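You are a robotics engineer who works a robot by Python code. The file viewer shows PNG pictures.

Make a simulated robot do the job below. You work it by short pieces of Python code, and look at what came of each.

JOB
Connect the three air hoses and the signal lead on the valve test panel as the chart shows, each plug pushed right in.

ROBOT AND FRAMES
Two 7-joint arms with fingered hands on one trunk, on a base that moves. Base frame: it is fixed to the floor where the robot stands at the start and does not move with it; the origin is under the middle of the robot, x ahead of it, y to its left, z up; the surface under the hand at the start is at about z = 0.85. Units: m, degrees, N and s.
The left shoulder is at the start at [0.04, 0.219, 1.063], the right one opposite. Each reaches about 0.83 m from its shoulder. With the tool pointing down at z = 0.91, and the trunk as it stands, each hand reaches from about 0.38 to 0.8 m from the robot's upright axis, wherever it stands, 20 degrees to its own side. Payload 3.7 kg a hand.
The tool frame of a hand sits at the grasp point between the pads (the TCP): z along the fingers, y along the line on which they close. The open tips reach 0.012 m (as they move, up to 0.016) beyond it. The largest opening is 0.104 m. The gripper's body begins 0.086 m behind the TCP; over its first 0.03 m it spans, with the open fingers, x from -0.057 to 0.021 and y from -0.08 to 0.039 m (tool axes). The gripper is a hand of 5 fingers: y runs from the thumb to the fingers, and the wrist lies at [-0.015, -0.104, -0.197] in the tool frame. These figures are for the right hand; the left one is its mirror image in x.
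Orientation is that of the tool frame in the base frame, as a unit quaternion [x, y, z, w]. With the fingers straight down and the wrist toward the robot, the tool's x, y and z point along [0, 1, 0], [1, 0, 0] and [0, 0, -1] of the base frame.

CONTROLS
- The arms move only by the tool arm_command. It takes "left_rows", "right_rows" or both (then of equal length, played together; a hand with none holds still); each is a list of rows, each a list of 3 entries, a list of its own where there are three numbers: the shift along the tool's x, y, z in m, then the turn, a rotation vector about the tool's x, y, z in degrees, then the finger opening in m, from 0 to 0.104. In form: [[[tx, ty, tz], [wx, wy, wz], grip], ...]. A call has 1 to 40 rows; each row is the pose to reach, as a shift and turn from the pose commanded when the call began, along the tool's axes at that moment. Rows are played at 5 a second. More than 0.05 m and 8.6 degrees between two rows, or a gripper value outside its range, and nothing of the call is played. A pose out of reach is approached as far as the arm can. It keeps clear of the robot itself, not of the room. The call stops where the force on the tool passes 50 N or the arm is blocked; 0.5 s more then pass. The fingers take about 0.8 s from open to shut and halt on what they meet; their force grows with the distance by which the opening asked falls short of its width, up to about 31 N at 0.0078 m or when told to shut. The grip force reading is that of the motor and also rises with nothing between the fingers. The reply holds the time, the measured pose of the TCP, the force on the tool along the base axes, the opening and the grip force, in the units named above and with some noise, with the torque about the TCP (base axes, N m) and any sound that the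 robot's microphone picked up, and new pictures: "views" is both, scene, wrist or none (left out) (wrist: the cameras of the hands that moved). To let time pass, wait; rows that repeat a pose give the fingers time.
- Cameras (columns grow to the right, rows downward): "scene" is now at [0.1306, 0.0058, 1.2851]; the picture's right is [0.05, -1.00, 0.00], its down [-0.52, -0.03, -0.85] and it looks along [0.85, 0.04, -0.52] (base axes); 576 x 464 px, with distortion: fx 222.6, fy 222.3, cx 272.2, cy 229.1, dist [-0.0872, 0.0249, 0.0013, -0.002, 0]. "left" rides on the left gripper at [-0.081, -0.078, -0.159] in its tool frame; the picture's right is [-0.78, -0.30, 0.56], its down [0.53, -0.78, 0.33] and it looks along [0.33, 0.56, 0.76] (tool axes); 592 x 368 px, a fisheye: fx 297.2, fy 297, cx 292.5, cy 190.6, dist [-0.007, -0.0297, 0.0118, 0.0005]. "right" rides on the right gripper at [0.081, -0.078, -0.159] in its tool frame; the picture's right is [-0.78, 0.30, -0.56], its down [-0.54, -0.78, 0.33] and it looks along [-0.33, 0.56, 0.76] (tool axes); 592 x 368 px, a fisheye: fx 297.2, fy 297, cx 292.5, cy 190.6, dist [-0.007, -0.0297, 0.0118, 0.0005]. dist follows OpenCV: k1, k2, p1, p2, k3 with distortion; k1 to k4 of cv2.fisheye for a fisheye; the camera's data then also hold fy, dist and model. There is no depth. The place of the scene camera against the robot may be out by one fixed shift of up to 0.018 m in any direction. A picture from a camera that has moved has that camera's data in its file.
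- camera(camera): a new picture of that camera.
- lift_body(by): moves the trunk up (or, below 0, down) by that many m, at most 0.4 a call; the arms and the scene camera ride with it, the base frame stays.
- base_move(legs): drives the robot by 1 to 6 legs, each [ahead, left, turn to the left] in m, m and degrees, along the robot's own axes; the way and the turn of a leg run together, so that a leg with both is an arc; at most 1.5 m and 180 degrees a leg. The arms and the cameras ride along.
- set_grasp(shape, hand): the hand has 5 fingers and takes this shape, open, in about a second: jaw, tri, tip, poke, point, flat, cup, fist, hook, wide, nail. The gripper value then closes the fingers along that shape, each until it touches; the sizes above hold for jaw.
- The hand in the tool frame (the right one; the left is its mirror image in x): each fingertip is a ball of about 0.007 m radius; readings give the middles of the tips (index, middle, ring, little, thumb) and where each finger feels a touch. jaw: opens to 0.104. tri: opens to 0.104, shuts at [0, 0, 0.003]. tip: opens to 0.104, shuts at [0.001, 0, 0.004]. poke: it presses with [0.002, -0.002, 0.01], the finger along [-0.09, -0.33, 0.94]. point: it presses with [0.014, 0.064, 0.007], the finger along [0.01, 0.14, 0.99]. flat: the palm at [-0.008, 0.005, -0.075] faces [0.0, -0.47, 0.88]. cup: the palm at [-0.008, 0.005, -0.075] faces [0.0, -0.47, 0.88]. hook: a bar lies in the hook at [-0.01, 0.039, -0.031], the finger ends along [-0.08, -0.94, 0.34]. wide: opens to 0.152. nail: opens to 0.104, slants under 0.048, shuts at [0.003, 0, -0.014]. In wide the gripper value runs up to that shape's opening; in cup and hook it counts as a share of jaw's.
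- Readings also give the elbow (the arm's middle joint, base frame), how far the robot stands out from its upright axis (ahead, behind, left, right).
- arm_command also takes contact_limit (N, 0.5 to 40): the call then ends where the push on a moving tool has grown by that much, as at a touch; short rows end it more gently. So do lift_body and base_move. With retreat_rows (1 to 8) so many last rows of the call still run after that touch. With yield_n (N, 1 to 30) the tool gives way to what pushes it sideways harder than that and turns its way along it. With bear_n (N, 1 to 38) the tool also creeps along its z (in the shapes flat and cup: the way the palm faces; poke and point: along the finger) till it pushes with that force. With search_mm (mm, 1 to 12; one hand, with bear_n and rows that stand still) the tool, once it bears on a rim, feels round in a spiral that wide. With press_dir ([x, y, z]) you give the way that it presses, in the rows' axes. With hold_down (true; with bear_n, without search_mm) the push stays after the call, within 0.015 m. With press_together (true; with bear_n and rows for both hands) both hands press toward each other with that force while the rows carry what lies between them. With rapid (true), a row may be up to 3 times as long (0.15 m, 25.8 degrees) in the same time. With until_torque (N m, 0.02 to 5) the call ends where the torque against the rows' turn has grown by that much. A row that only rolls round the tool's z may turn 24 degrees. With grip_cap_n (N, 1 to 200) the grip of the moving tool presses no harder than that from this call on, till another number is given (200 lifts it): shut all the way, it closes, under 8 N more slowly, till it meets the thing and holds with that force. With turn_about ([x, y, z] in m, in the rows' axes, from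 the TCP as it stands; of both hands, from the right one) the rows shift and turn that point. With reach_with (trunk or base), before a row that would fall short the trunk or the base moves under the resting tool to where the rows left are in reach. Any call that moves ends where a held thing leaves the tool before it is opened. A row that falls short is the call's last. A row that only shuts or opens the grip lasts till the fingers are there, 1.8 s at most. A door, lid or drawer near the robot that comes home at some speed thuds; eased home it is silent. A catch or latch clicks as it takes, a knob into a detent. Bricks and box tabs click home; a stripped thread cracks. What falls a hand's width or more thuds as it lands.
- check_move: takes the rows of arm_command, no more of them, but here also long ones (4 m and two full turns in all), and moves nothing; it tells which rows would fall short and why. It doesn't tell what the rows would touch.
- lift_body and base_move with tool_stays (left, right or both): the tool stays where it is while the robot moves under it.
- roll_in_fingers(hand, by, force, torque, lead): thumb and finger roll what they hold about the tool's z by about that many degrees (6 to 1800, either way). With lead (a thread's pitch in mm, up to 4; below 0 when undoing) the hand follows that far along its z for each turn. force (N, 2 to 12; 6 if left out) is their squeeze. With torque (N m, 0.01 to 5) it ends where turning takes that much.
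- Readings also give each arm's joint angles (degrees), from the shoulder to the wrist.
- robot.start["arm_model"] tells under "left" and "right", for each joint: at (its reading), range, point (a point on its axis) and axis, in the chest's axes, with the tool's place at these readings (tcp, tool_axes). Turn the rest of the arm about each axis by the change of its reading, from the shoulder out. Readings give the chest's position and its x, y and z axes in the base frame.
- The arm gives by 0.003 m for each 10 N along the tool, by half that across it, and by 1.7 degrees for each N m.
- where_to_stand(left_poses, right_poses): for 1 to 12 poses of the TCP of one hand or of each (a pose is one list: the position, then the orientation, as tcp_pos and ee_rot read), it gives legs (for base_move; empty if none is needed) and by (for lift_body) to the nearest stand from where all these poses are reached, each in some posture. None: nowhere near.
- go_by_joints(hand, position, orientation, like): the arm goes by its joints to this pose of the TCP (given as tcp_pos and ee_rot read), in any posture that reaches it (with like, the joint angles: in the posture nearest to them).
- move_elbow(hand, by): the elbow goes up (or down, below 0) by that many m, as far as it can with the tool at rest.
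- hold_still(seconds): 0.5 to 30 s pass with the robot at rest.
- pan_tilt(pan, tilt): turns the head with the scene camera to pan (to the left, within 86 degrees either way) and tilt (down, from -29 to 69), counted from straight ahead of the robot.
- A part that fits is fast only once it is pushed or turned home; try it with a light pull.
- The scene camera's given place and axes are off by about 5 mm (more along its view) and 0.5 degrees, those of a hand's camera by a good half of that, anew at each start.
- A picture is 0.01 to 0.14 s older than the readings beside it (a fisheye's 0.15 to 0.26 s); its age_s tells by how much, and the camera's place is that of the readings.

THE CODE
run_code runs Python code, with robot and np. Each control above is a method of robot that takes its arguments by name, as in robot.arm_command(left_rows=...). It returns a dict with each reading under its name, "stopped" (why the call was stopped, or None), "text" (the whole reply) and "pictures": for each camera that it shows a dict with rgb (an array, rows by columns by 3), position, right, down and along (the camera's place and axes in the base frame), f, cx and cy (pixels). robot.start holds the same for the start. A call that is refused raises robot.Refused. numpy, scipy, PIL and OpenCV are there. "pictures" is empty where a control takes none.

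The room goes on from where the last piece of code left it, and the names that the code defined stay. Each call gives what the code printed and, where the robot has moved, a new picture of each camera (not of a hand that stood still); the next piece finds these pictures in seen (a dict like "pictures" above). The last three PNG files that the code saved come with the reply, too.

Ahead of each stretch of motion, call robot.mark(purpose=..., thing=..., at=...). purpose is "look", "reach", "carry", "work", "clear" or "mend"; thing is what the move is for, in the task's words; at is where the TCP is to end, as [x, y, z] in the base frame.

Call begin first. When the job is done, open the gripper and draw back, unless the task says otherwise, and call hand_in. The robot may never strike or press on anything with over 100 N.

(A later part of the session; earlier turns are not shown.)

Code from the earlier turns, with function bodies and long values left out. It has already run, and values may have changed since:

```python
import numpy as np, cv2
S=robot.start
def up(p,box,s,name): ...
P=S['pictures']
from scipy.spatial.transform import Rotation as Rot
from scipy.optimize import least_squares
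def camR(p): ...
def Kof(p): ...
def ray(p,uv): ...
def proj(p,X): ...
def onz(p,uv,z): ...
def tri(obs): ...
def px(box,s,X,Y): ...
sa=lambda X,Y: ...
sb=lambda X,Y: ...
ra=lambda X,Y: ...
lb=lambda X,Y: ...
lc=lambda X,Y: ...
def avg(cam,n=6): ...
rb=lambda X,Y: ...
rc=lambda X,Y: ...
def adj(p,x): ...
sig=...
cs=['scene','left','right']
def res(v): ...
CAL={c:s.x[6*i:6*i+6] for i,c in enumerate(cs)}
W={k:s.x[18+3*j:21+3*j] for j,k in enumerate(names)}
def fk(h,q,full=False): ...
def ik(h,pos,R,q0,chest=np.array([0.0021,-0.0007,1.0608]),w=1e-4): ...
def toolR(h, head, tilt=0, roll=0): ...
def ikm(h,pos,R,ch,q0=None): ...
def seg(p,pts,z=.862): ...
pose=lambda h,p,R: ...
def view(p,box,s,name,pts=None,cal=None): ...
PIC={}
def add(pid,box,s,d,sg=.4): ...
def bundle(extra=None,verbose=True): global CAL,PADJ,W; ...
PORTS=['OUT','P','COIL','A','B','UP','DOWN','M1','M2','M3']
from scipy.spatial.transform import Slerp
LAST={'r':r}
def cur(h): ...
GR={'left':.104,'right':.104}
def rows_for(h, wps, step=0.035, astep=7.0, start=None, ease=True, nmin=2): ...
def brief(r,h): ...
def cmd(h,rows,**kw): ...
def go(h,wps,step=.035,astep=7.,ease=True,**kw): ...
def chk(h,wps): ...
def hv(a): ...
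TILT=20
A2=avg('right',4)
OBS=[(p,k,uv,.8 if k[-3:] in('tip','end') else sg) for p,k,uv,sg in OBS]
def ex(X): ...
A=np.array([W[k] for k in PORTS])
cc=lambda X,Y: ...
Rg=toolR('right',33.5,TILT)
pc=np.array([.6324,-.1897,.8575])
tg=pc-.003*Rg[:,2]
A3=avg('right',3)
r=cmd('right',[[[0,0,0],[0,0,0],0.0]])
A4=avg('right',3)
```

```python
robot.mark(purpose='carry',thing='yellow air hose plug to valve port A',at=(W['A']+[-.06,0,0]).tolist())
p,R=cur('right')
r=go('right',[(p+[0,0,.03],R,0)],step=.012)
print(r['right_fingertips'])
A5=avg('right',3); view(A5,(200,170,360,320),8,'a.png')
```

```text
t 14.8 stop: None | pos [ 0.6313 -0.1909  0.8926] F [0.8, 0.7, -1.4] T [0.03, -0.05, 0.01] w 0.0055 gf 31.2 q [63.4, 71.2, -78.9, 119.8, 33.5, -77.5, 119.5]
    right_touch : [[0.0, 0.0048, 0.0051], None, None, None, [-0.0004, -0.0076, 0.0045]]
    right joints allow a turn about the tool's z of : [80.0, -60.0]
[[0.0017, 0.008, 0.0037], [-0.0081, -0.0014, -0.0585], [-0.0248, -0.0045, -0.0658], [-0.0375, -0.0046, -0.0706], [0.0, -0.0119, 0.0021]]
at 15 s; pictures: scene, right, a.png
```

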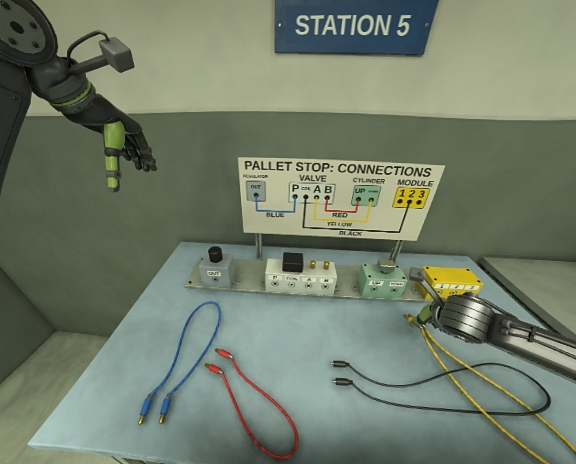

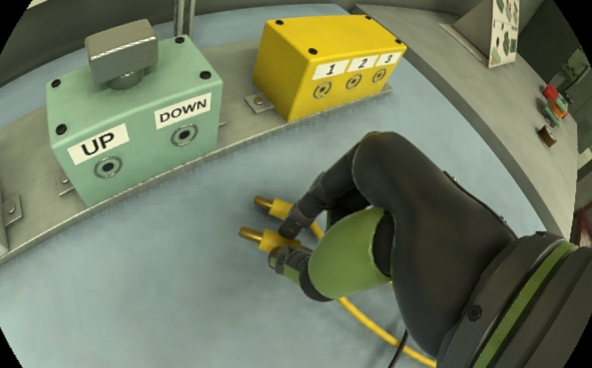

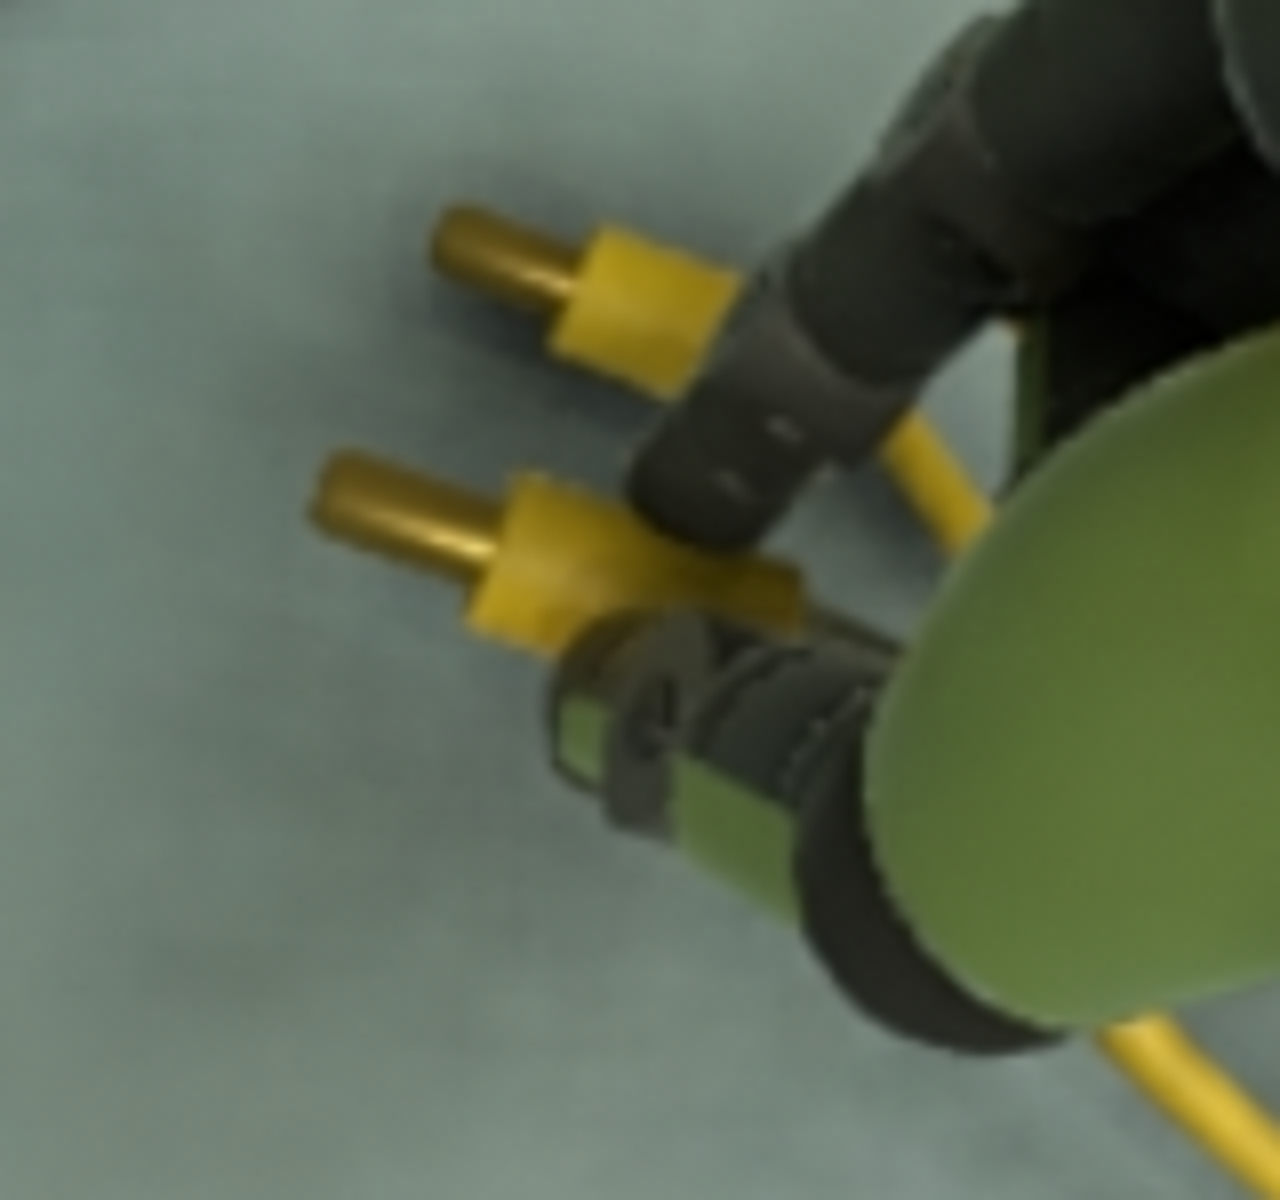

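```python
def blob(p,uv,rad=4,it=3):
    g=p['rgb'].astype(float).max(2); uv=np.array(uv,float)
    for _ in range(it):
        x0,y0=np.round(uv).astype(int); R=int(rad+2)
        if x0-R<0 or y0-R<0 or x0+R>=g.shape[1] or y0+R>=g.shape[0]: return None
        yy,xx=np.mgrid[y0-R:y0+R+1,x0-R:x0+R+1]; v=g[y0-R:y0+R+1,x0-R:x0+R+1]
        m=np.hypot(xx-uv[0],yy-uv[1])<=rad; lo=v[m].min(); hi=np.percentile(v[m],85)
        w=np.clip((lo+.6*(hi-lo))-v,0,None)*m; uv=np.array([(w*xx).sum(),(w*yy).sum()])/w.sum()
    return uv
def auto(pid,cam,p,names,sg=.25,size=.0055):
    PIC[pid]=(cam,p,1); q=adj(p,CAL[cam])
    for k in names:
        u0=proj(q,W[k])[0]; d=np.linalg.norm(W[k]-q['position']); u=blob(p,u0,max(2.5,size*p['f']/d))
        if u is not None: print(pid,k,u,u-u0); OBS.append((pid,k,u,sg))
auto('3right','right',A3,['UP','DOWN','M1','M2','M3','sc1','sc3','mo1'])
auto('5right','right',A5,['UP','DOWN','M1','M2','M3','sc1','sc2','sc3','sc4','mo1','mo3'])
def ex(X):
    A=np.array([X[k] for k in PORTS]); z=A[:,2]-A[:,2].mean(); f=np.polyfit(A[:,1],A[:,0],1)
    return np.r_[z/.0003,(A[:,0]-np.polyval(f,A[:,1]))/.0003,[(X[k][2]-.8575)/.0007 for k in('y1tip','y2tip','r1tip','r2tip','b1tip','b2tip')]]
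bundle(ex)
dd=lambda X,Y:px((200,170),8,X,Y)
q3=adj(A3,CAL['right']); seg(q3,[dd(335,460),dd(508,530),dd(790,638)],.8575)
q4=adj(A4,CAL['right']); seg(q4,[dd(324,479),dd(495,543)],.8575)
q5=adj(A5,CAL['right']); seg(q5,[dd(321,486),dd(497,548)],.8575+.0288)
```

```text
3right UP [ 96.7689 141.5091] [-0.5638  2.595 ]
3right DOWN [183.1101 107.1347] [-0.7474  2.1888]
3right M1 [332.8212  66.4944] [-0.7846  1.6838]
3right M2 [364.2834  59.9634] [-1.3636  0.8691]
3right M3 [389.9788  55.9923] [-1.0414  0.7747]
3right sc1 [45.6311 95.6313] [-0.4083  2.9793]
3right sc3 [208.1353  39.6852] [-1.1648  2.4989]
3right mo1 [323.9362  23.1892] [-1.1124  2.0129]
5right UP [107.6771 166.6308] [-0.414   0.0107]
5right DOWN [183.9448 134.386 ] [-0.4946 -0.1343]
5right M1 [321.9459  89.1488] [-0.2614 -0.1569]
5right M2 [353.5253  81.2218] [0.0011 0.0349]
5right M3 [378.8883  74.7836] [-0.0035 -0.329 ]
5right sc1 [ 60.7395 128.8963] [-0.2924  0.0901]
5right sc2 [55.4748 82.8789] [-0.1394  0.0342]
5right sc3 [204.8861  74.5228] [-0.7203 -0.0184]
5right sc4 [178.9206  39.3736] [-1.0181 -0.3182]
5right mo1 [312.3551  50.8681] [-0.6477 -0.1089]
5right mo3 [278.9567  21.8725] [-0.5783 -0.3637]
scene [-0.0038  0.0116 -0.0082] [ 0.0754  0.0782 -0.0562]
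left [ 0.0005  0.0005 -0.0036] [ 0.1824 -0.1605 -0.1506]
right [ 0.0031  0.0013 -0.0001] [-0.5227  0.1553  0.1764]
odo [-0.0002  0.0005  0.0001] rms 0.375941370394988
A [0.7445 0.0817 0.9011] [1.2 1.2 1.2]
B [0.7421 0.0319 0.901 ] [1.2 1.2 1.2]
COIL [0.7469 0.1314 0.901 ] [1.3 1.2 1.2]
DOWN [ 0.7323 -0.1726  0.901 ] [1.1 1.3 1.2]
M1 [ 0.7259 -0.3075  0.901 ] [1.2 1.6 1.2]
M2 [ 0.7238 -0.3522  0.9011] [1.3 1.8 1.2]
M3 [ 0.7217 -0.397   0.9011] [1.3 1.9 1.2]
OUT [0.7581 0.3658 0.901 ] [1.8 1.3 1.2]
P [0.7493 0.1816 0.9011] [1.4 1.2 1.2]
UP [ 0.7352 -0.1125  0.9011] [1.1 1.2 1.2]
b1tip [0.4035 0.4295 0.8575] [2.1 2.  0.7]
b2tip [0.4073 0.3899 0.8575] [2.1 1.8 0.7]
k1end [0.5357 0.0019 0.8596] [1.4 1.2 2.4]
k1tip [0.5368 0.0439 0.86  ] [1.4 1.2 2.4]
k2end [0.496  0.0034 0.8588] [1.3 1.2 2.3]
k2tip [0.4971 0.046  0.8607] [1.3 1.2 2.3]
r1tip [0.5609 0.3206 0.8575] [1.7 1.3 0.7]
r2tip [0.5237 0.3355 0.8574] [1.7 1.4 0.7]
y1tip [ 0.6558 -0.1745  0.8574] [1.1 1.3 0.7]
y2tip [ 0.6783 -0.2065  0.8575] [1.1 1.4 0.7]
[array([ 0.6553, -0.1737,  0.8575]), array([ 0.6425, -0.1824,  0.8575]), array([ 0.6217, -0.1967,  0.8575])] [np.float64(15.5), np.float64(25.2)] 34.4
[array([ 0.6541, -0.1729,  0.8575]), array([ 0.6418, -0.1818,  0.8575])] [np.float64(15.1)] 35.8
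[array([ 0.6542, -0.1719,  0.8863]), array([ 0.6419, -0.1812,  0.8863])] [np.float64(15.4)] 36.9
at 15 s; pictures: none, as the robot has not moved
```

```python
for nm,p in (('A2',A2),('A3',A3),('A4',A4),('A5',A5)):
    q=adj(p,CAL['right']); out=[]
    for k in ['UP','DOWN','M1','sc1','sc3','mo1']:
        u0=proj(q,W[k])[0]; u=blob(p,u0,max(2.5,.0055*297/np.linalg.norm(W[k]-q['position']))); out.append(np.round(u-u0,1))
    print(nm,p['position'],p['along'],p['age_s'],out)
for i in range(3):
    p=robot.camera(camera='right')['pictures']['right']; print(p['position'],p['along'],p['right'],p['age_s'])
pp,RR=cur('right')
print(RR.T@(p['position']-pp),RR.T@camR(p))
for c in ('left','right'):
    R0=Rot.from_quat(S[c+'_ee_rot']).as_matrix(); print(R0.T@(P[c]['position']-S[c+'_tcp_pos']),R0.T@camR(P[c]))
```

```text
A2 [ 0.6116 -0.109   1.0925] [ 0.2654 -0.4904 -0.8301] 0.183 [array([ 0.4, -0.8]), array([ 0.6, -0.9]), array([ 0.1, -0.8]), array([ 0.3, -1.1]), array([ 0.6, -0.9]), array([ 0.7, -0.8])]
A3 [ 0.6061 -0.1136  1.0393] [ 0.2657 -0.4895 -0.8305] 0.168 [array([-0.2,  1.7]), array([-0.3,  1.5]), array([-0.4,  1.2]), array([-0.2,  1.9]), array([-0.5,  1.6]), array([-0.4,  1.2])]
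A4 [ 0.6053 -0.1138  1.0399] [ 0.2669 -0.4919 -0.8287] 0.168 [array([0.7, 1.3]), array([0.7, 1.1]), array([0.4, 0.8]), array([0.5, 1.6]), array([0.5, 1.2]), array([0.3, 0.8])]
A5 [ 0.6057 -0.1133  1.0684] [ 0.2676 -0.4923 -0.8282] 0.185 [array([-0.1, -0.6]), array([-0.1, -0.6]), array([ 0.1, -0.5]), array([-0.1, -0.7]), array([-0.1, -0.7]), array([-0.1, -0.6])]
[ 0.6057 -0.1133  1.0684] [ 0.2676 -0.4923 -0.8282] [-0.6041 -0.7554  0.2539] 0.185
[ 0.6057 -0.1133  1.0684] [ 0.2676 -0.4923 -0.8282] [-0.6041 -0.7554  0.2539] 0.185
[ 0.6057 -0.1133  1.0684] [ 0.2676 -0.4923 -0.8282] [-0.6041 -0.7554  0.2539] 0.185
[ 0.0811 -0.0785 -0.1576] [[-0.7773 -0.5336 -0.3332]
 [ 0.2945 -0.7767  0.5569]
 [-0.556   0.3347  0.7608]]
[-0.0826 -0.0767 -0.159 ] [[-0.7767  0.5339  0.3342]
 [-0.2962 -0.7779  0.5542]
 [ 0.5559  0.3315  0.7623]]
[ 0.0808 -0.079  -0.1581] [[-0.7757 -0.5347 -0.3353]
 [ 0.2951 -0.7769  0.5562]
 [-0.5578  0.3325  0.7604]]
at 15 s; pictures: none, as the robot has not moved
```

```python
OBS=[o for o in OBS if o[0]!='3right']; PIC.pop('3right'); bundle(ex,verbose=False)
print({k:W[k] for k in PORTS})
Rc=np.array([[-0.7765,-0.5340,-0.3343],[0.2953,-0.7772,0.5558],[-0.5566,0.3329,0.7612]])
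def toolcam(h,p):
    q=dict(p); m=np.diag([1,1,1.]) if h=='right' else np.diag([-1,1,1.])
    R=m@Rc if h=='right' else m@Rc@np.diag([-1,1,1.])
    q['position']=m@np.array([.081,-.078,-.159]); q['right'],q['down'],q['along']=R.T
    return adj(q,CAL[h])
def inhand(h,p,uvs,tilt,d):
    q=toolcam(h,p); sgn=1 if h=='right' else -1
    u=np.array([-sgn*np.sin(np.radians(tilt)),0,np.cos(np.radians(tilt))]); out=[]
    for uv in uvs:
        o,dv=ray(q,uv); out.append(o+dv*(d-u@o)/(u@dv))
    return np.array(out)
for p,uv in ((A3,[dd(335,460),dd(508,530),dd(790,638)]),(A4,[dd(324,479),dd(495,543)]),(A5,[dd(321,486),dd(497,548)])):
    X=inhand('right',p,uv,20,.0063); a=X[0]-X[-1]; print(X,a/np.linalg.norm(a))
tipT=X[0]; axT=np.array([np.cos(np.radians(20)),-.03,np.sin(np.radians(20))]); axT/=np.linalg.norm(axT)
NH=-2.74; nrm=hv(NH); lat=hv(NH+90); UPV=np.array([0,0,1.])
def insR(h,axT,roll,tilt=None):
    R=toolR(h,NH,TILT if tilt is None else tilt,roll if h=='right' else -roll); a=R@axT; v=np.cross(a,nrm)
    return Rot.from_rotvec(v/np.linalg.norm(v)*np.arcsin(np.linalg.norm(v))).as_matrix()@R
Ri=insR('right',axT,12)
pre=W['A']-.05*nrm-Ri@tipT
p,R=cur('right')
Rm=Slerp([0,1],Rot.from_matrix([R,Ri]))(.5).as_matrix()
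wps=[(np.array([.635,-.06,.93]),Rm,0),(pre,Ri,0)]
print(pre); chk('right',wps+[(pre+.07*nrm,Ri,0)])
```

```text
{'OUT': array([0.7577, 0.3651, 0.9013]), 'P': array([0.7489, 0.1813, 0.9014]), 'COIL': array([0.7464, 0.1311, 0.9014]), 'A': array([0.7441, 0.0815, 0.9014]), 'B': array([0.7416, 0.0318, 0.9013]), 'UP': array([ 0.7347, -0.1125,  0.9014]), 'DOWN': array([ 0.7319, -0.1723,  0.9014]), 'M1': array([ 0.7254, -0.3068,  0.9014]), 'M2': array([ 0.7232, -0.3516,  0.9013]), 'M3': array([ 0.7212, -0.3963,  0.9014])}
[[ 0.0248 -0.0004  0.0157]
 [ 0.0101 -0.0002  0.0104]
 [-0.0137  0.0002  0.0017]] [ 0.9396 -0.0139  0.342 ]
[[ 0.0249 -0.0024  0.0158]
 [ 0.0107 -0.0018  0.0106]] [ 0.939  -0.0385  0.3418]
[[ 0.0249 -0.003   0.0158]
 [ 0.0104 -0.0021  0.0105]] [ 0.938  -0.0595  0.3414]
[0.6651 0.0819 0.9071]
13 every row is in reach
right fingertips at the last pose, as now bent (base frame): [[0.737, 0.071, 0.902], [0.707, 0.072, 0.959], [0.689, 0.075, 0.96], [0.676, 0.077, 0.961], [0.737, 0.091, 0.908]]
at 15 s; pictures: scene
```

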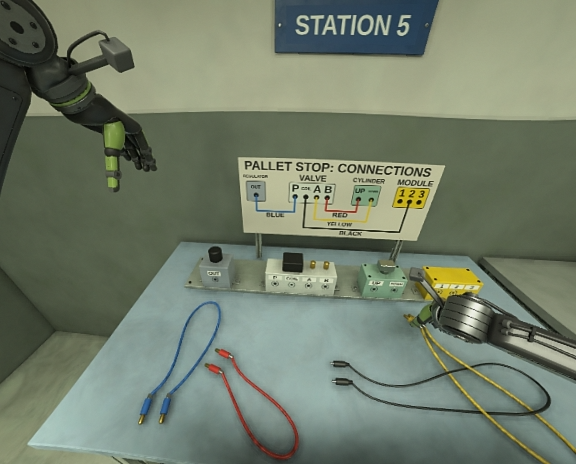

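```python
robot.mark(purpose='carry',thing='yellow air hose plug to valve port A',at=pre.tolist())
r=go('right',wps,step=.028)
print(r['right_fingertips'])
A6=avg('right',4); S6=avg('scene',4); L6=avg('left',4)
allp=np.array(list(W.values()))
view(A6,(100,100,400,320),5,'a.png',allp,CAL['right'])
view(S6,(260,240,380,340),10,'b.png')
view(L6,(470,90,592,260),7,'c.png')
```

```text
t 17.0 stop: stopped in row 9 (right hand): the held thing left the tool; the commanded pose is now the measured one | pos [ 0.6377 -0.023   0.9309] F [-1.3, -0.4, -0.2] T [0.02, -0.01, 0.01] w 0.0002 gf 28.2 q [71.4, 36.5, -76.9, 113.6, 45.6, -115.7, 153.3]
    right joints allow a turn about the tool's z of : [20.0, -140.0]
    heard : thud
    stopped in row 9 (right hand) : the held thing left the tool; the commanded pose is now the measured one
[[0.0014, 0.0036, 0.0035], [-0.0078, -0.0032, -0.0471], [-0.0251, -0.0066, -0.0563], [-0.0362, -0.008, -0.0621], [-0.0015, -0.0072, 0.0033]]
at 17 s; pictures: scene, right, a.png, b.png, c.png
```

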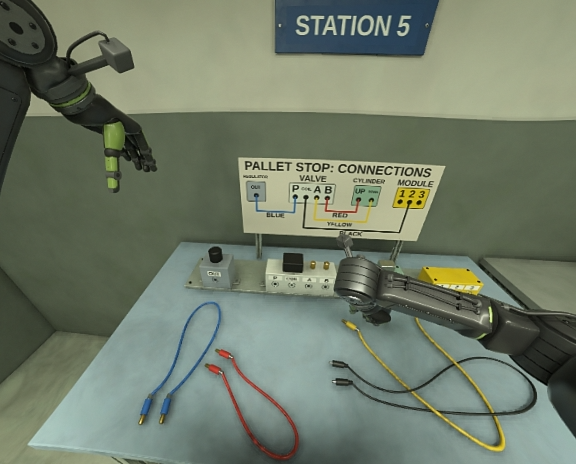

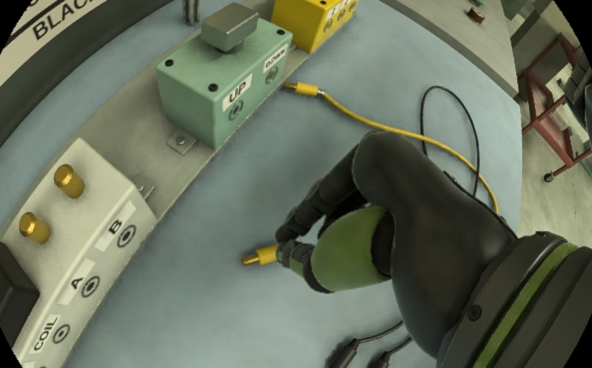

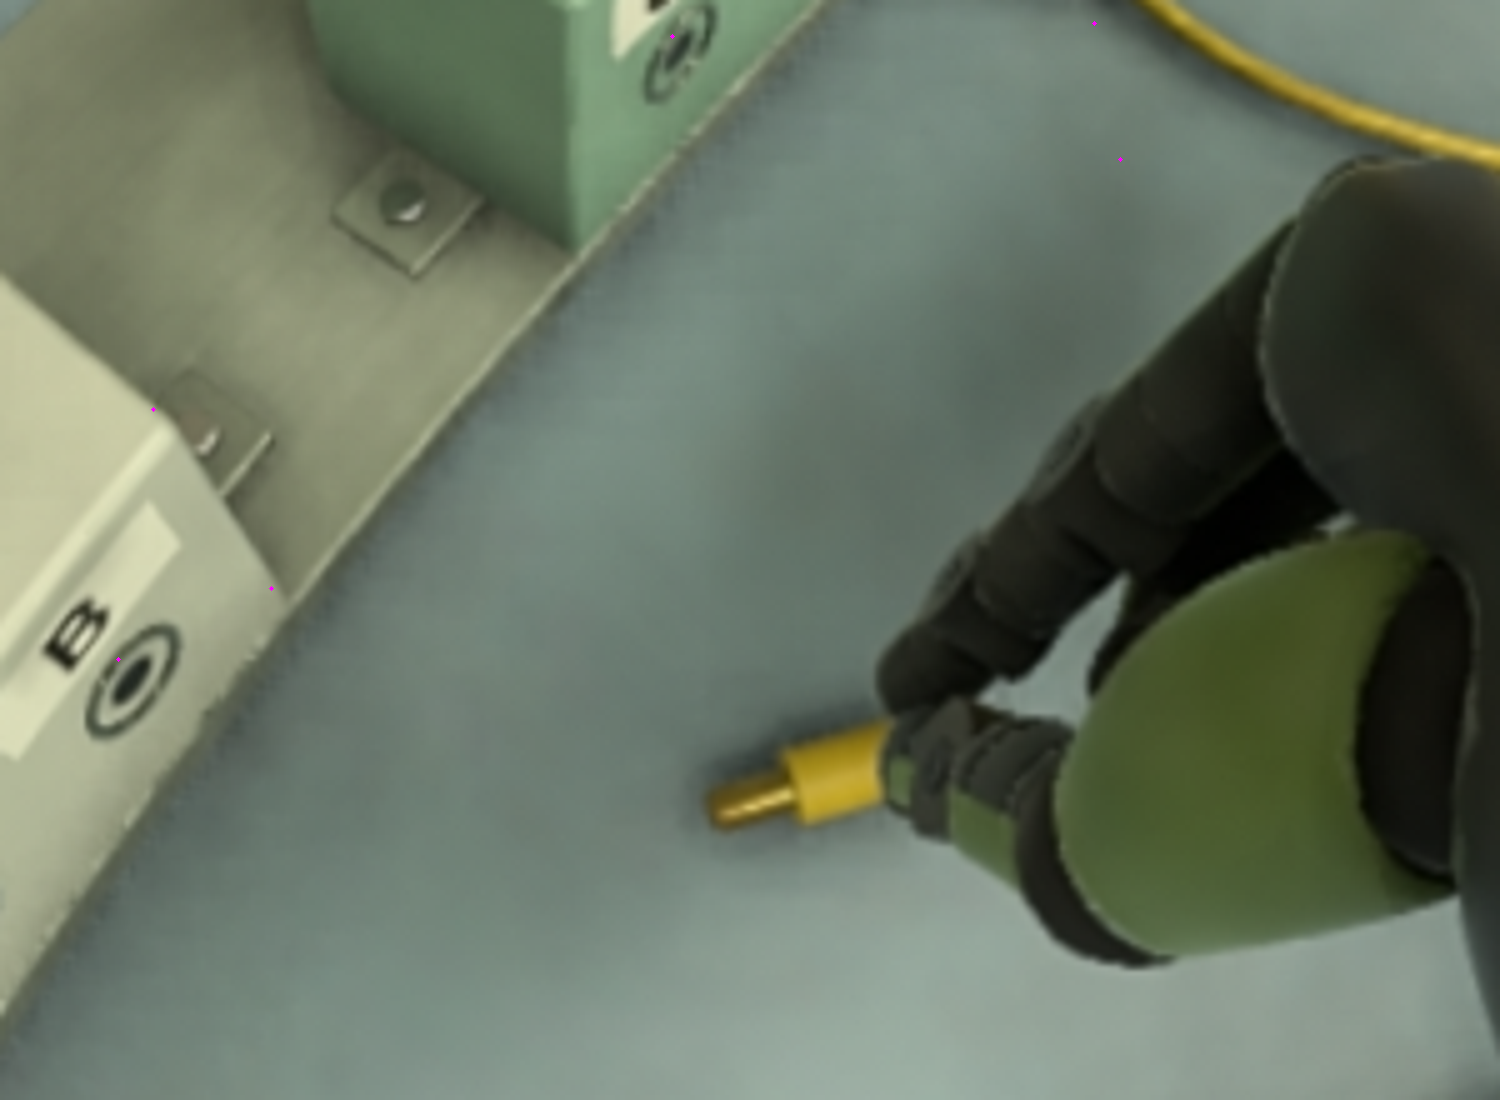

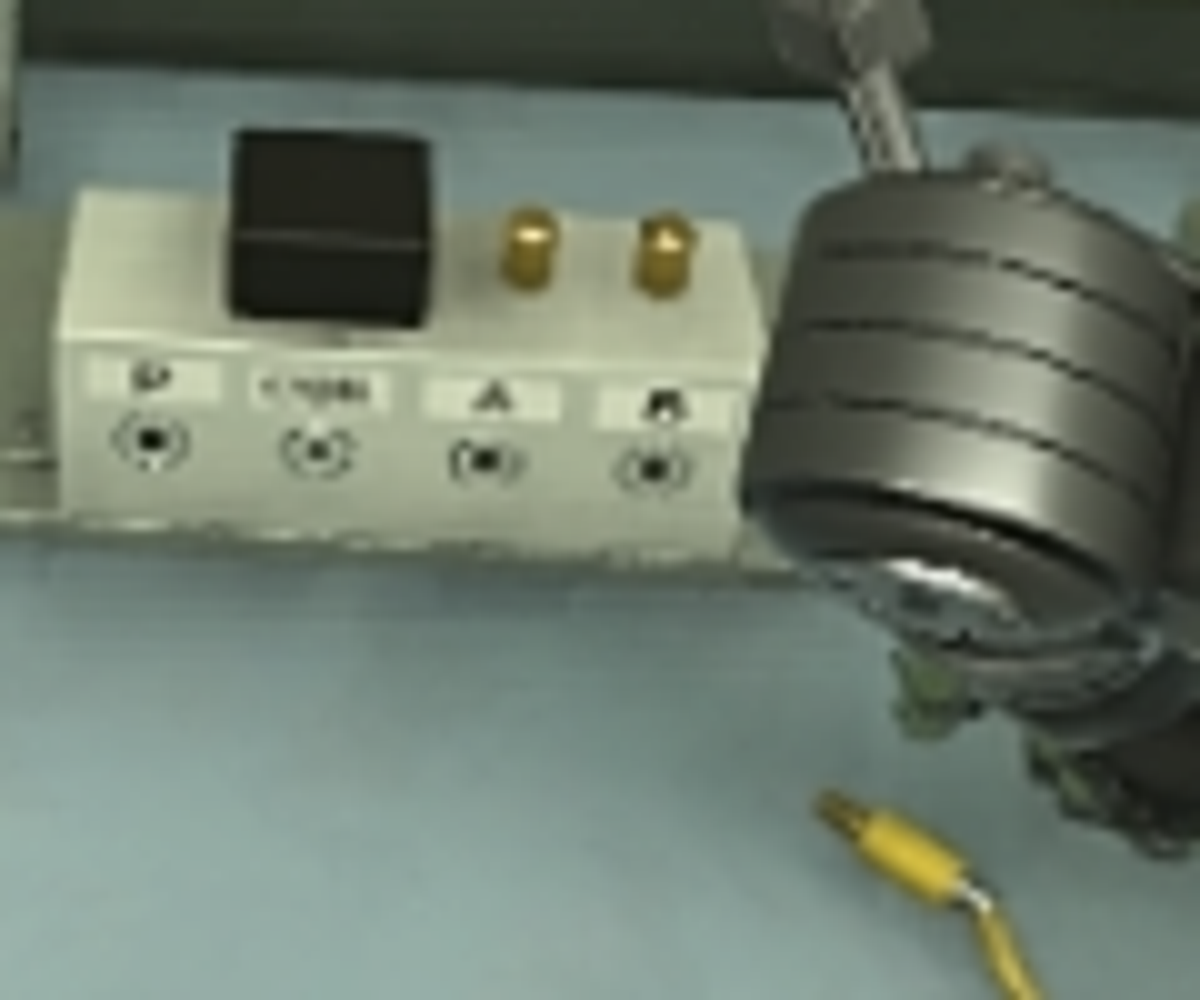

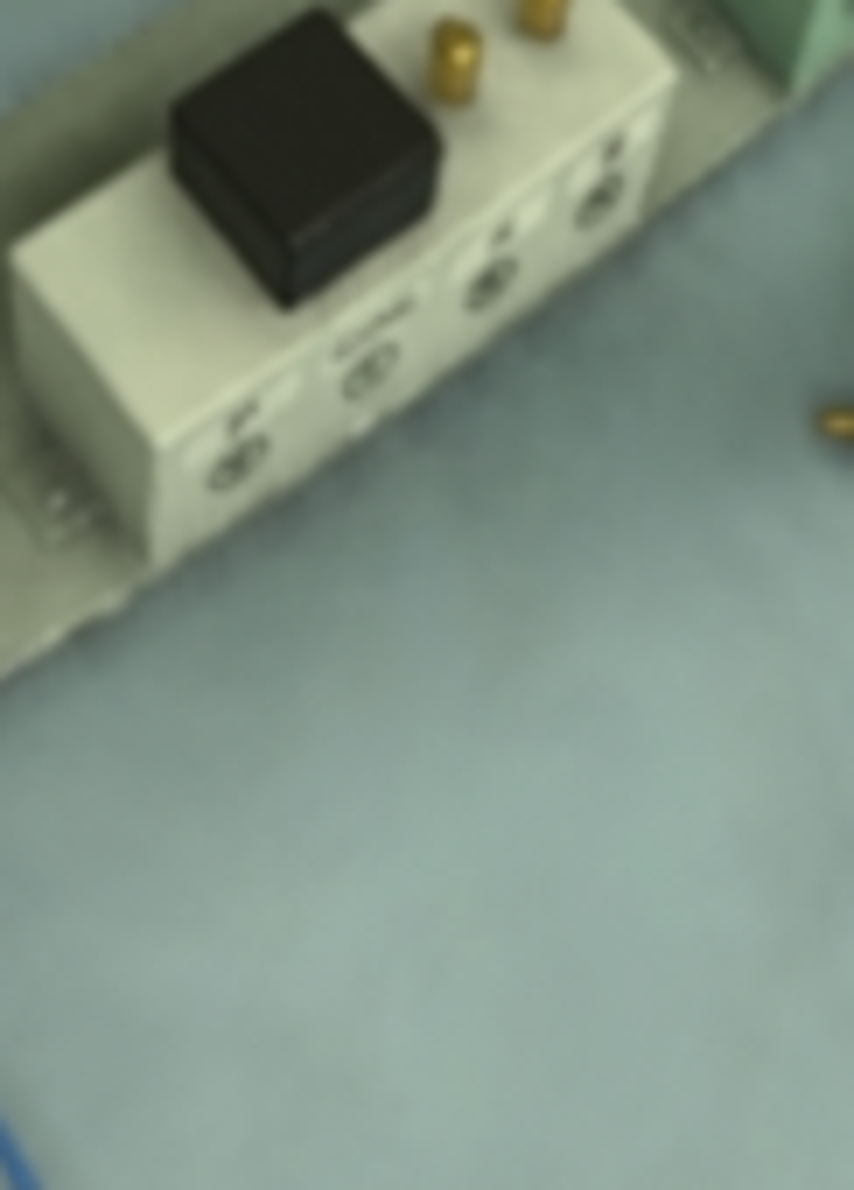

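```python
q6=adj(A6,CAL['right']); s6=adj(S6,CAL['scene'])
ee=lambda X,Y:px((100,100),5,X,Y); ff=lambda X,Y:px((260,240),10,X,Y)
seg(q6,[ee(714,810),ee(792,787)],.8575); seg(s6,[ff(820,797),ff(866,831),ff(956,886),ff(985,908)],.8575)
robot.mark(purpose='mend',thing='dropped yellow air hose plug',at=[.63,-.055,.85])
r=robot.set_grasp(shape='nail',hand='right'); LAST['r']=r; GR['right']=.104; brief(r,'right'); print(r['right_fingertips'])
A7=avg('right',3)
view(A7,(200,60,420,360),4,'a.png',allp,CAL['right'])
```

```text
[array([ 0.6551, -0.008 ,  0.8575]), array([ 0.6457, -0.0189,  0.8575])] [np.float64(14.4)] 48.9
[array([ 0.6609, -0.0087,  0.8575]), array([ 0.6501, -0.0191,  0.8575]), array([ 0.6332, -0.0397,  0.8575]), array([ 0.6266, -0.0458,  0.8575])] [np.float64(15.1), np.float64(26.7), np.float64(9.0)] 47.3
t 17.9 stop: None | pos [ 0.6379 -0.0219  0.9305] F [0.1, 0.4, -0.2] T [-0.03, -0.01, 0.03] w 0.0952 gf 0.1 q [71.4, 36.6, -76.8, 113.6, 45.5, -115.6, 153.2]
[[-0.0003, 0.055, 0.0042], [-0.0092, -0.0038, -0.0471], [-0.0251, -0.0066, -0.0563], [-0.0362, -0.008, -0.0621], [-0.0014, -0.0558, 0.0022]]
at 18 s; pictures: scene, right, a.png
```

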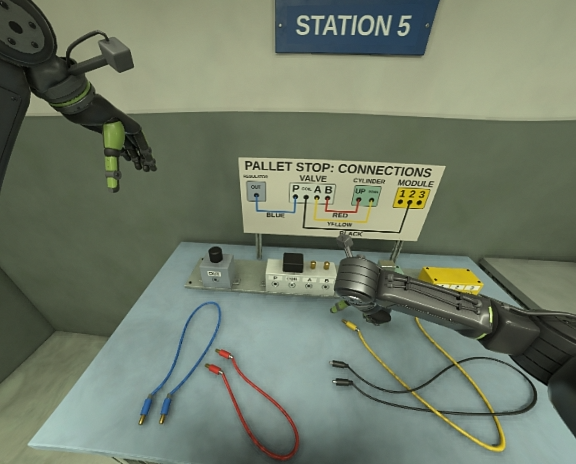

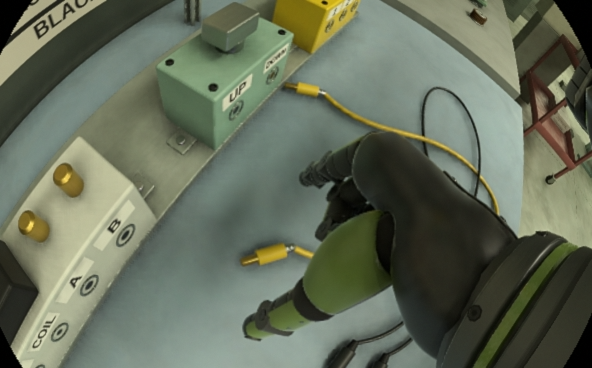

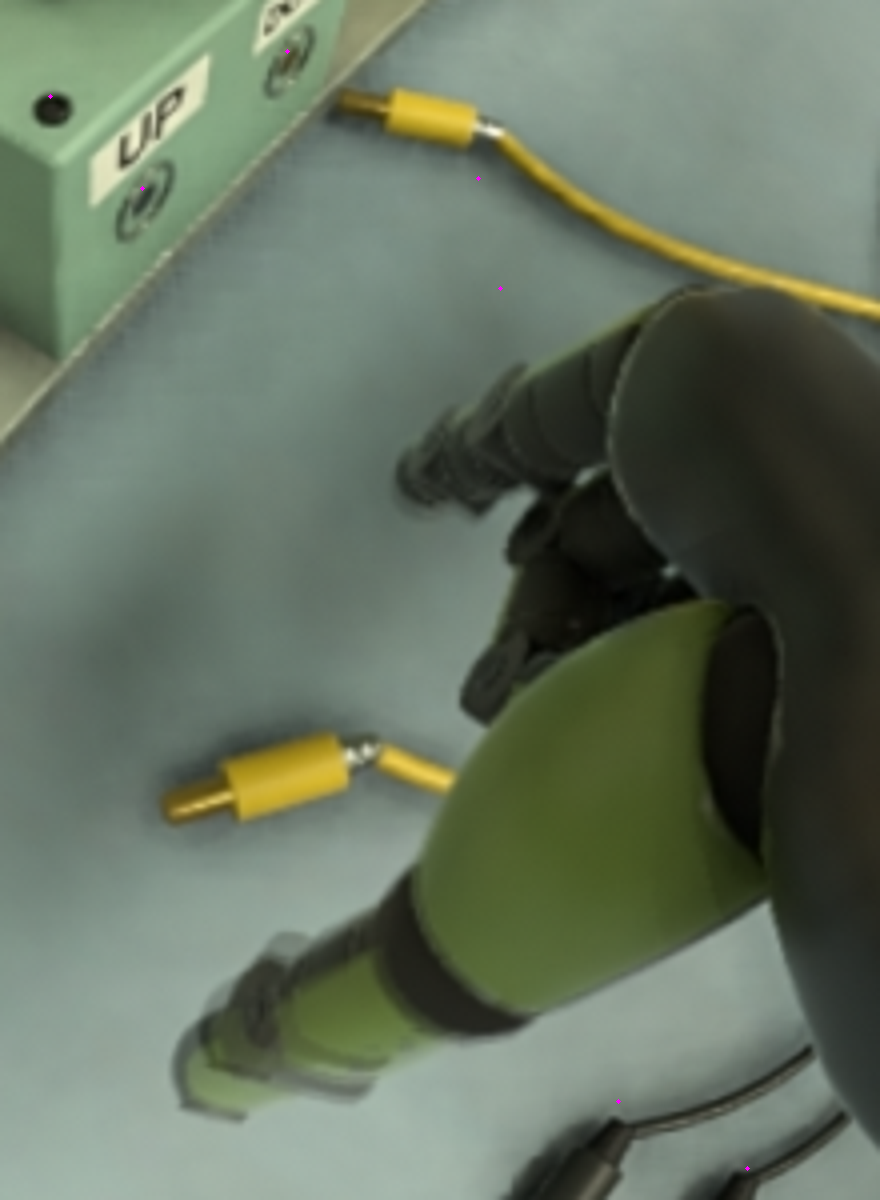

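```python
A7=avg('right',3)
view(A7,(0,0,400,368),4,'a.png',allp,CAL['right'])
print(A7['position'],A7['along'],A6['position'],A6['along'])
```

```text
[0.6487 0.0346 1.1157] [ 0.0284 -0.4445 -0.8953] [0.6479 0.0342 1.1162] [ 0.0283 -0.444  -0.8956]
at 18 s; pictures: a.png
```

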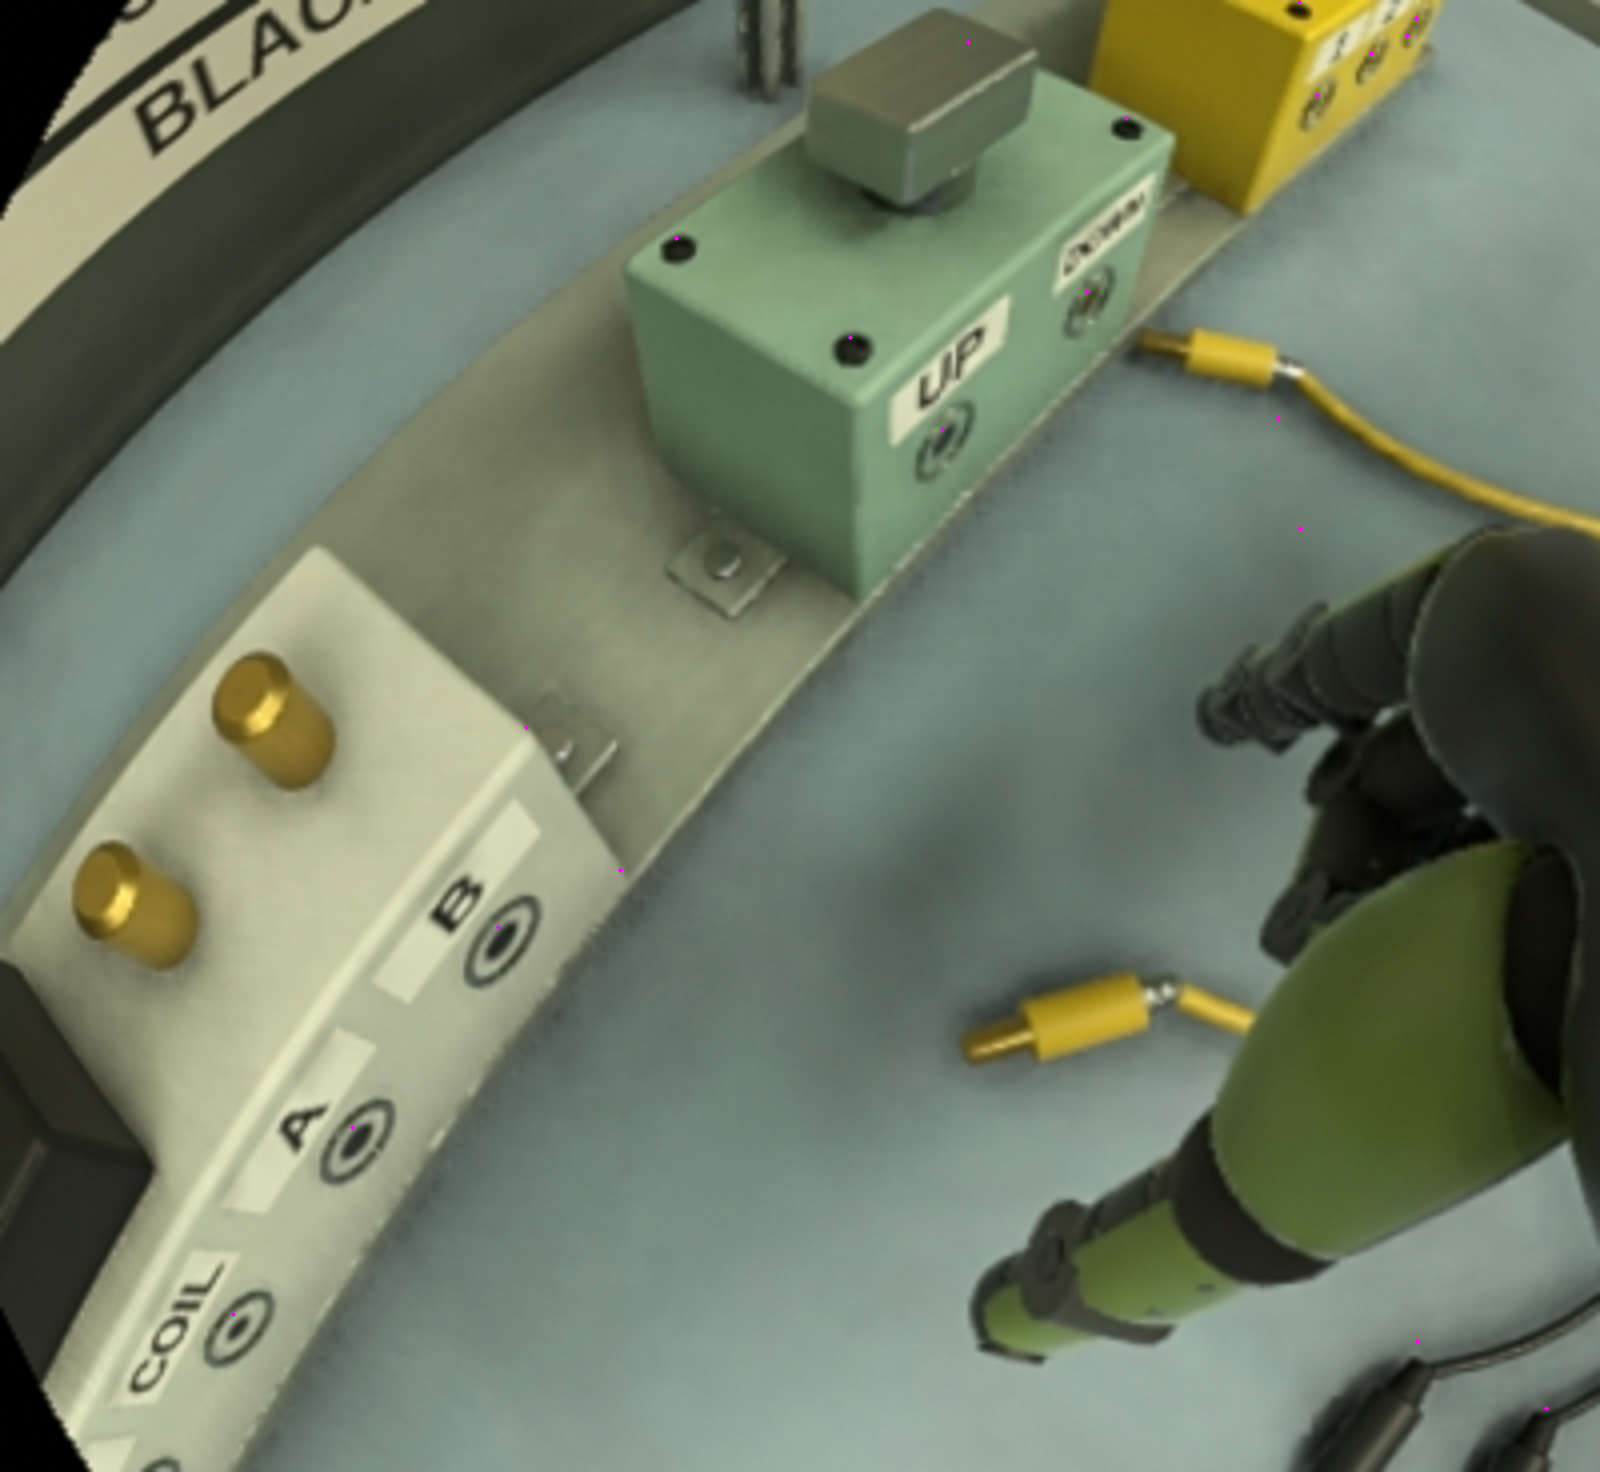

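```python
import inspect
def bundle(extra=None,verbose=True):
    global W,CAL,PADJ,PDEL
    cnt={}
    for o in OBS: cnt[o[1]]=cnt.get(o[1],0)+1
    names=sorted(k for k in cnt if cnt[k]>=2)
    obs=[o for o in OBS if o[1] in names]; pids=list(PIC)
    for k in names:
        if k not in W: W[k]=tri([(adj(PIC[p][1],CAL[PIC[p][0]]),uv) for p,kk,uv,_ in obs if kk==k])[0]
    n0=18+3; n1=n0+6*len(pids); idx={k:i for i,k in enumerate(names)}
    by={p:[o for o in obs if o[0]==p] for p in pids}
    psig=np.r_[[.0008]*3,[np.radians(.15)]*3]
    def cams(v):
        out={}
        for j,p in enumerate(pids):
            c,pic,st=PIC[p]; i=cs.index(c); q=adj(pic,v[6*i:6*i+6]+v[n0+6*j:n0+6*j+6])
            if st==0:
                R=Rot.from_rotvec([0,0,v[20]]).as_matrix(); q['position']=R@q['position']+[v[18],v[19],0]
                for a in ('right','down','along'): q[a]=R@q[a]
            out[p]=q
        return out
    ii={p:[idx[o[1]] for o in by[p]] for p in pids}; uu={p:np.array([o[2] for o in by[p]]) for p in pids}; ss={p:np.array([o[3] for o in by[p]])[:,None] for p in pids}
    def res(v):
        C=cams(v); X=v[n1:].reshape(-1,3)
        r=[v[6*i:6*i+6]/sig[c] for i,c in enumerate(cs)]+[v[18:21]/[.002,.002,.002]]+[(v[n0:n1].reshape(-1,6)/psig).ravel()]
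        for p in pids:
            if by[p]: r.append(((proj(C[p],X[ii[p]])-uu[p])/ss[p]).ravel())
        if extra: r.append(extra({k:X[idx[k]] for k in names}))
        return np.concatenate(r)
    v0=np.r_[np.concatenate([CAL[c] for c in cs]),np.zeros(3+6*len(pids)),np.array([W[k] for k in names]).ravel()]
    s=least_squares(res,v0,loss='soft_l1',f_scale=2,x_scale='jac',max_nfev=20)
    v=s.x; CAL={c:v[6*i:6*i+6] for i,c in enumerate(cs)}; PADJ=cams(v); PDEL={p:v[n0+6*j:n0+6*j+6] for j,p in enumerate(pids)}
    for k in names: W[k]=v[n1+3*idx[k]:n1+3*idx[k]+3]
    if verbose:
        for c in cs: print(c,CAL[c][:3],np.degrees(CAL[c][3:]))
        print('odo',v[18:21],'rms',np.sqrt(np.mean(s.fun[n1:]**2)))
        for p in pids: print(p,np.round(PDEL[p][:3]*1000,1),np.round(np.degrees(PDEL[p][3:]),2))
        for k in PORTS: print(k,W[k])
        for p,k,uv,sg in obs:
            e=proj(PADJ[p],W[k])[0]-uv
            if np.linalg.norm(e)>3*sg: print('  out',p,k,e)
PIC['7right']=('right',A7,1)
for k,(X,Y) in dict(B=(502,941),A=(358,1141),COIL=(239,1329),UP=(944,440),DOWN=(1090,301),sc1=(852,349),sc2=(678,248),sc3=(1127,128),mo1=(1298,10)).items():
    u0=px((0,0),4,X,Y); u=blob(A7,u0,4 if k in('A','B','sc1','sc2') else 3); 
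    if u is None or np.linalg.norm(u-u0)>.8: u=u0
    OBS.append(('7right',k,u,.25))
add('7right',(0,0),4,dict(st1=(908,127),st2=(1035,53),st3=(808,88),br1=(250,693),br2=(103,885)),.5)
add('2right',(0,0),3,dict(st1=(325,269),st2=(507,205),st3=(303,200)),.5)
add('0right',(60,0),5,dict(st1=(1105,447),st2=(1203,524),br1=(736,165),br2=(647,100)),.6)
add('1right',(0,40),4,dict(br1=(875,558),br2=(796,500),kn=(286,80),co1=(700,484),co2=(597,402)),.6)
add('1left',(340,0),4,dict(br1=(827,345),br2=(776,384),kn=(252,700),co1=(768,445),co2=(678,503)),.6)
add('1scene',(180,240),5,dict(kn=(177,53),co1=(616,124),co2=(516,120)),.6)
bundle(ex)
for k in('st1','st2','st3','br1','br2','kn','co1','co2','sc1','sc3','mo1','vTR','pl1','pl4'):print(k,W[k])
gg=lambda X,Y:px((0,0),4,X,Y)
seg(PADJ['7right'],[gg(967,1048),gg(1032,1029),gg(1142,1002)],.8575)
seg(PADJ['7right'],[gg(1140,342),gg(1191,351),gg(1275,366)],.8575)
```

```text
scene [-0.0041  0.0118 -0.0072] [ 0.0766 -0.021  -0.102 ]
left [ 0.0003  0.001  -0.0028] [ 0.0917 -0.1477 -0.1855]
right [0.0015 0.002  0.0001] [-0.3214  0.1047  0.1421]
odo [ 0.0001 -0.0004  0.0006] rms 0.38985194059185346
0scene [-0.   0.  -0.2] [ 0.03 -0.02  0.01]
1scene [0.  0.  0.2] [-0.02  0.02 -0.02]
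0left [-0.1  0.1 -0.4] [ 0.08 -0.06 -0.01]
1left [0.2 0.  0.2] [-0.04  0.01 -0.05]
0right [ 0.3 -0.4  0.2] [ 0.04 -0.01  0.01]
1right [ 0.4  0.2 -0.1] [-0.07  0.11 -0.02]
2right [-0.7  0.4  0.1] [-0.11  0.04 -0.03]
5right [0.2 0.3 0.1] [-0.09 -0.06 -0.  ]
7right [-0.1 -0.3 -0.2] [ 0.13 -0.04  0.1 ]
OUT [0.757  0.3663 0.9015]
P [0.7487 0.1826 0.9016]
COIL [0.7462 0.1326 0.9016]
A [0.744  0.0829 0.9016]
B [0.7417 0.0334 0.9016]
UP [ 0.7353 -0.111   0.9015]
DOWN [ 0.7323 -0.1707  0.9017]
M1 [ 0.7263 -0.3049  0.9016]
M2 [ 0.7241 -0.3497  0.9015]
M3 [ 0.7222 -0.3943  0.9016]
st1 [ 0.7574 -0.1221  0.973 ]
st2 [ 0.7549 -0.1624  0.9735]
st3 [ 0.7839 -0.1227  0.9729]
br1 [0.7777 0.0313 0.9626]
br2 [0.7793 0.0714 0.9633]
kn [0.7917 0.3646 0.9875]
co1 [0.754  0.1069 0.9766]
co2 [0.7608 0.1602 0.972 ]
sc1 [ 0.7466 -0.0916  0.9421]
sc3 [ 0.7422 -0.1915  0.9418]
mo1 [ 0.7376 -0.2859  0.942 ]
vTR [0.7424 0.005  0.9397]
pl1 [0.7767 0.4602 0.8655]
pl4 [ 0.7314 -0.4417  0.8681]
[array([ 0.6591, -0.0076,  0.8575]), array([ 0.6493, -0.0189,  0.8575]), array([ 0.6314, -0.0373,  0.8575])] [np.float64(15.0), np.float64(25.6)] 46.9
[array([ 0.7287, -0.2076,  0.8575]), array([ 0.7147, -0.2145,  0.8575]), array([ 0.6912, -0.2265,  0.8575])] [np.float64(15.7), np.float64(26.3)] 26.8
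at 18 s; pictures: none, as the robot has not moved
```

```python
pc=np.array([.6404,-.028,.8575]); Rg=toolR('right',47,0)
robot.mark(purpose='mend',thing='dropped yellow air hose plug',at=[.6404,-.028,.845])
r=go('right',[(np.array([.638,-.031,.88]),Rg,.03)],astep=6)
print(r['right_fingertips'])
A8=avg('right',3); view(A8,(200,150,380,330),7,'a.png')
S8=avg('scene',3); view(S8,(300,260,400,350),10,'b.png')
```

```text
t 21.3 stop: None | pos [ 0.6378 -0.0308  0.8804] F [-0.3, 0.0, 0.2] T [-0.05, -0.03, 0.02] w 0.0301 gf 0.0 q [75.2, 38.8, -89.4, 110.4, 42.0, -101.1, 112.5]
    right joints allow a turn about the tool's z of : [70.0, -260.0]
[[0.0031, 0.023, -0.0145], [-0.0092, -0.0038, -0.0471], [-0.0244, -0.0074, -0.0553], [-0.0362, -0.008, -0.0621], [0.0025, -0.0221, -0.0151]]
at 21 s; pictures: scene, right, a.png, b.png
```

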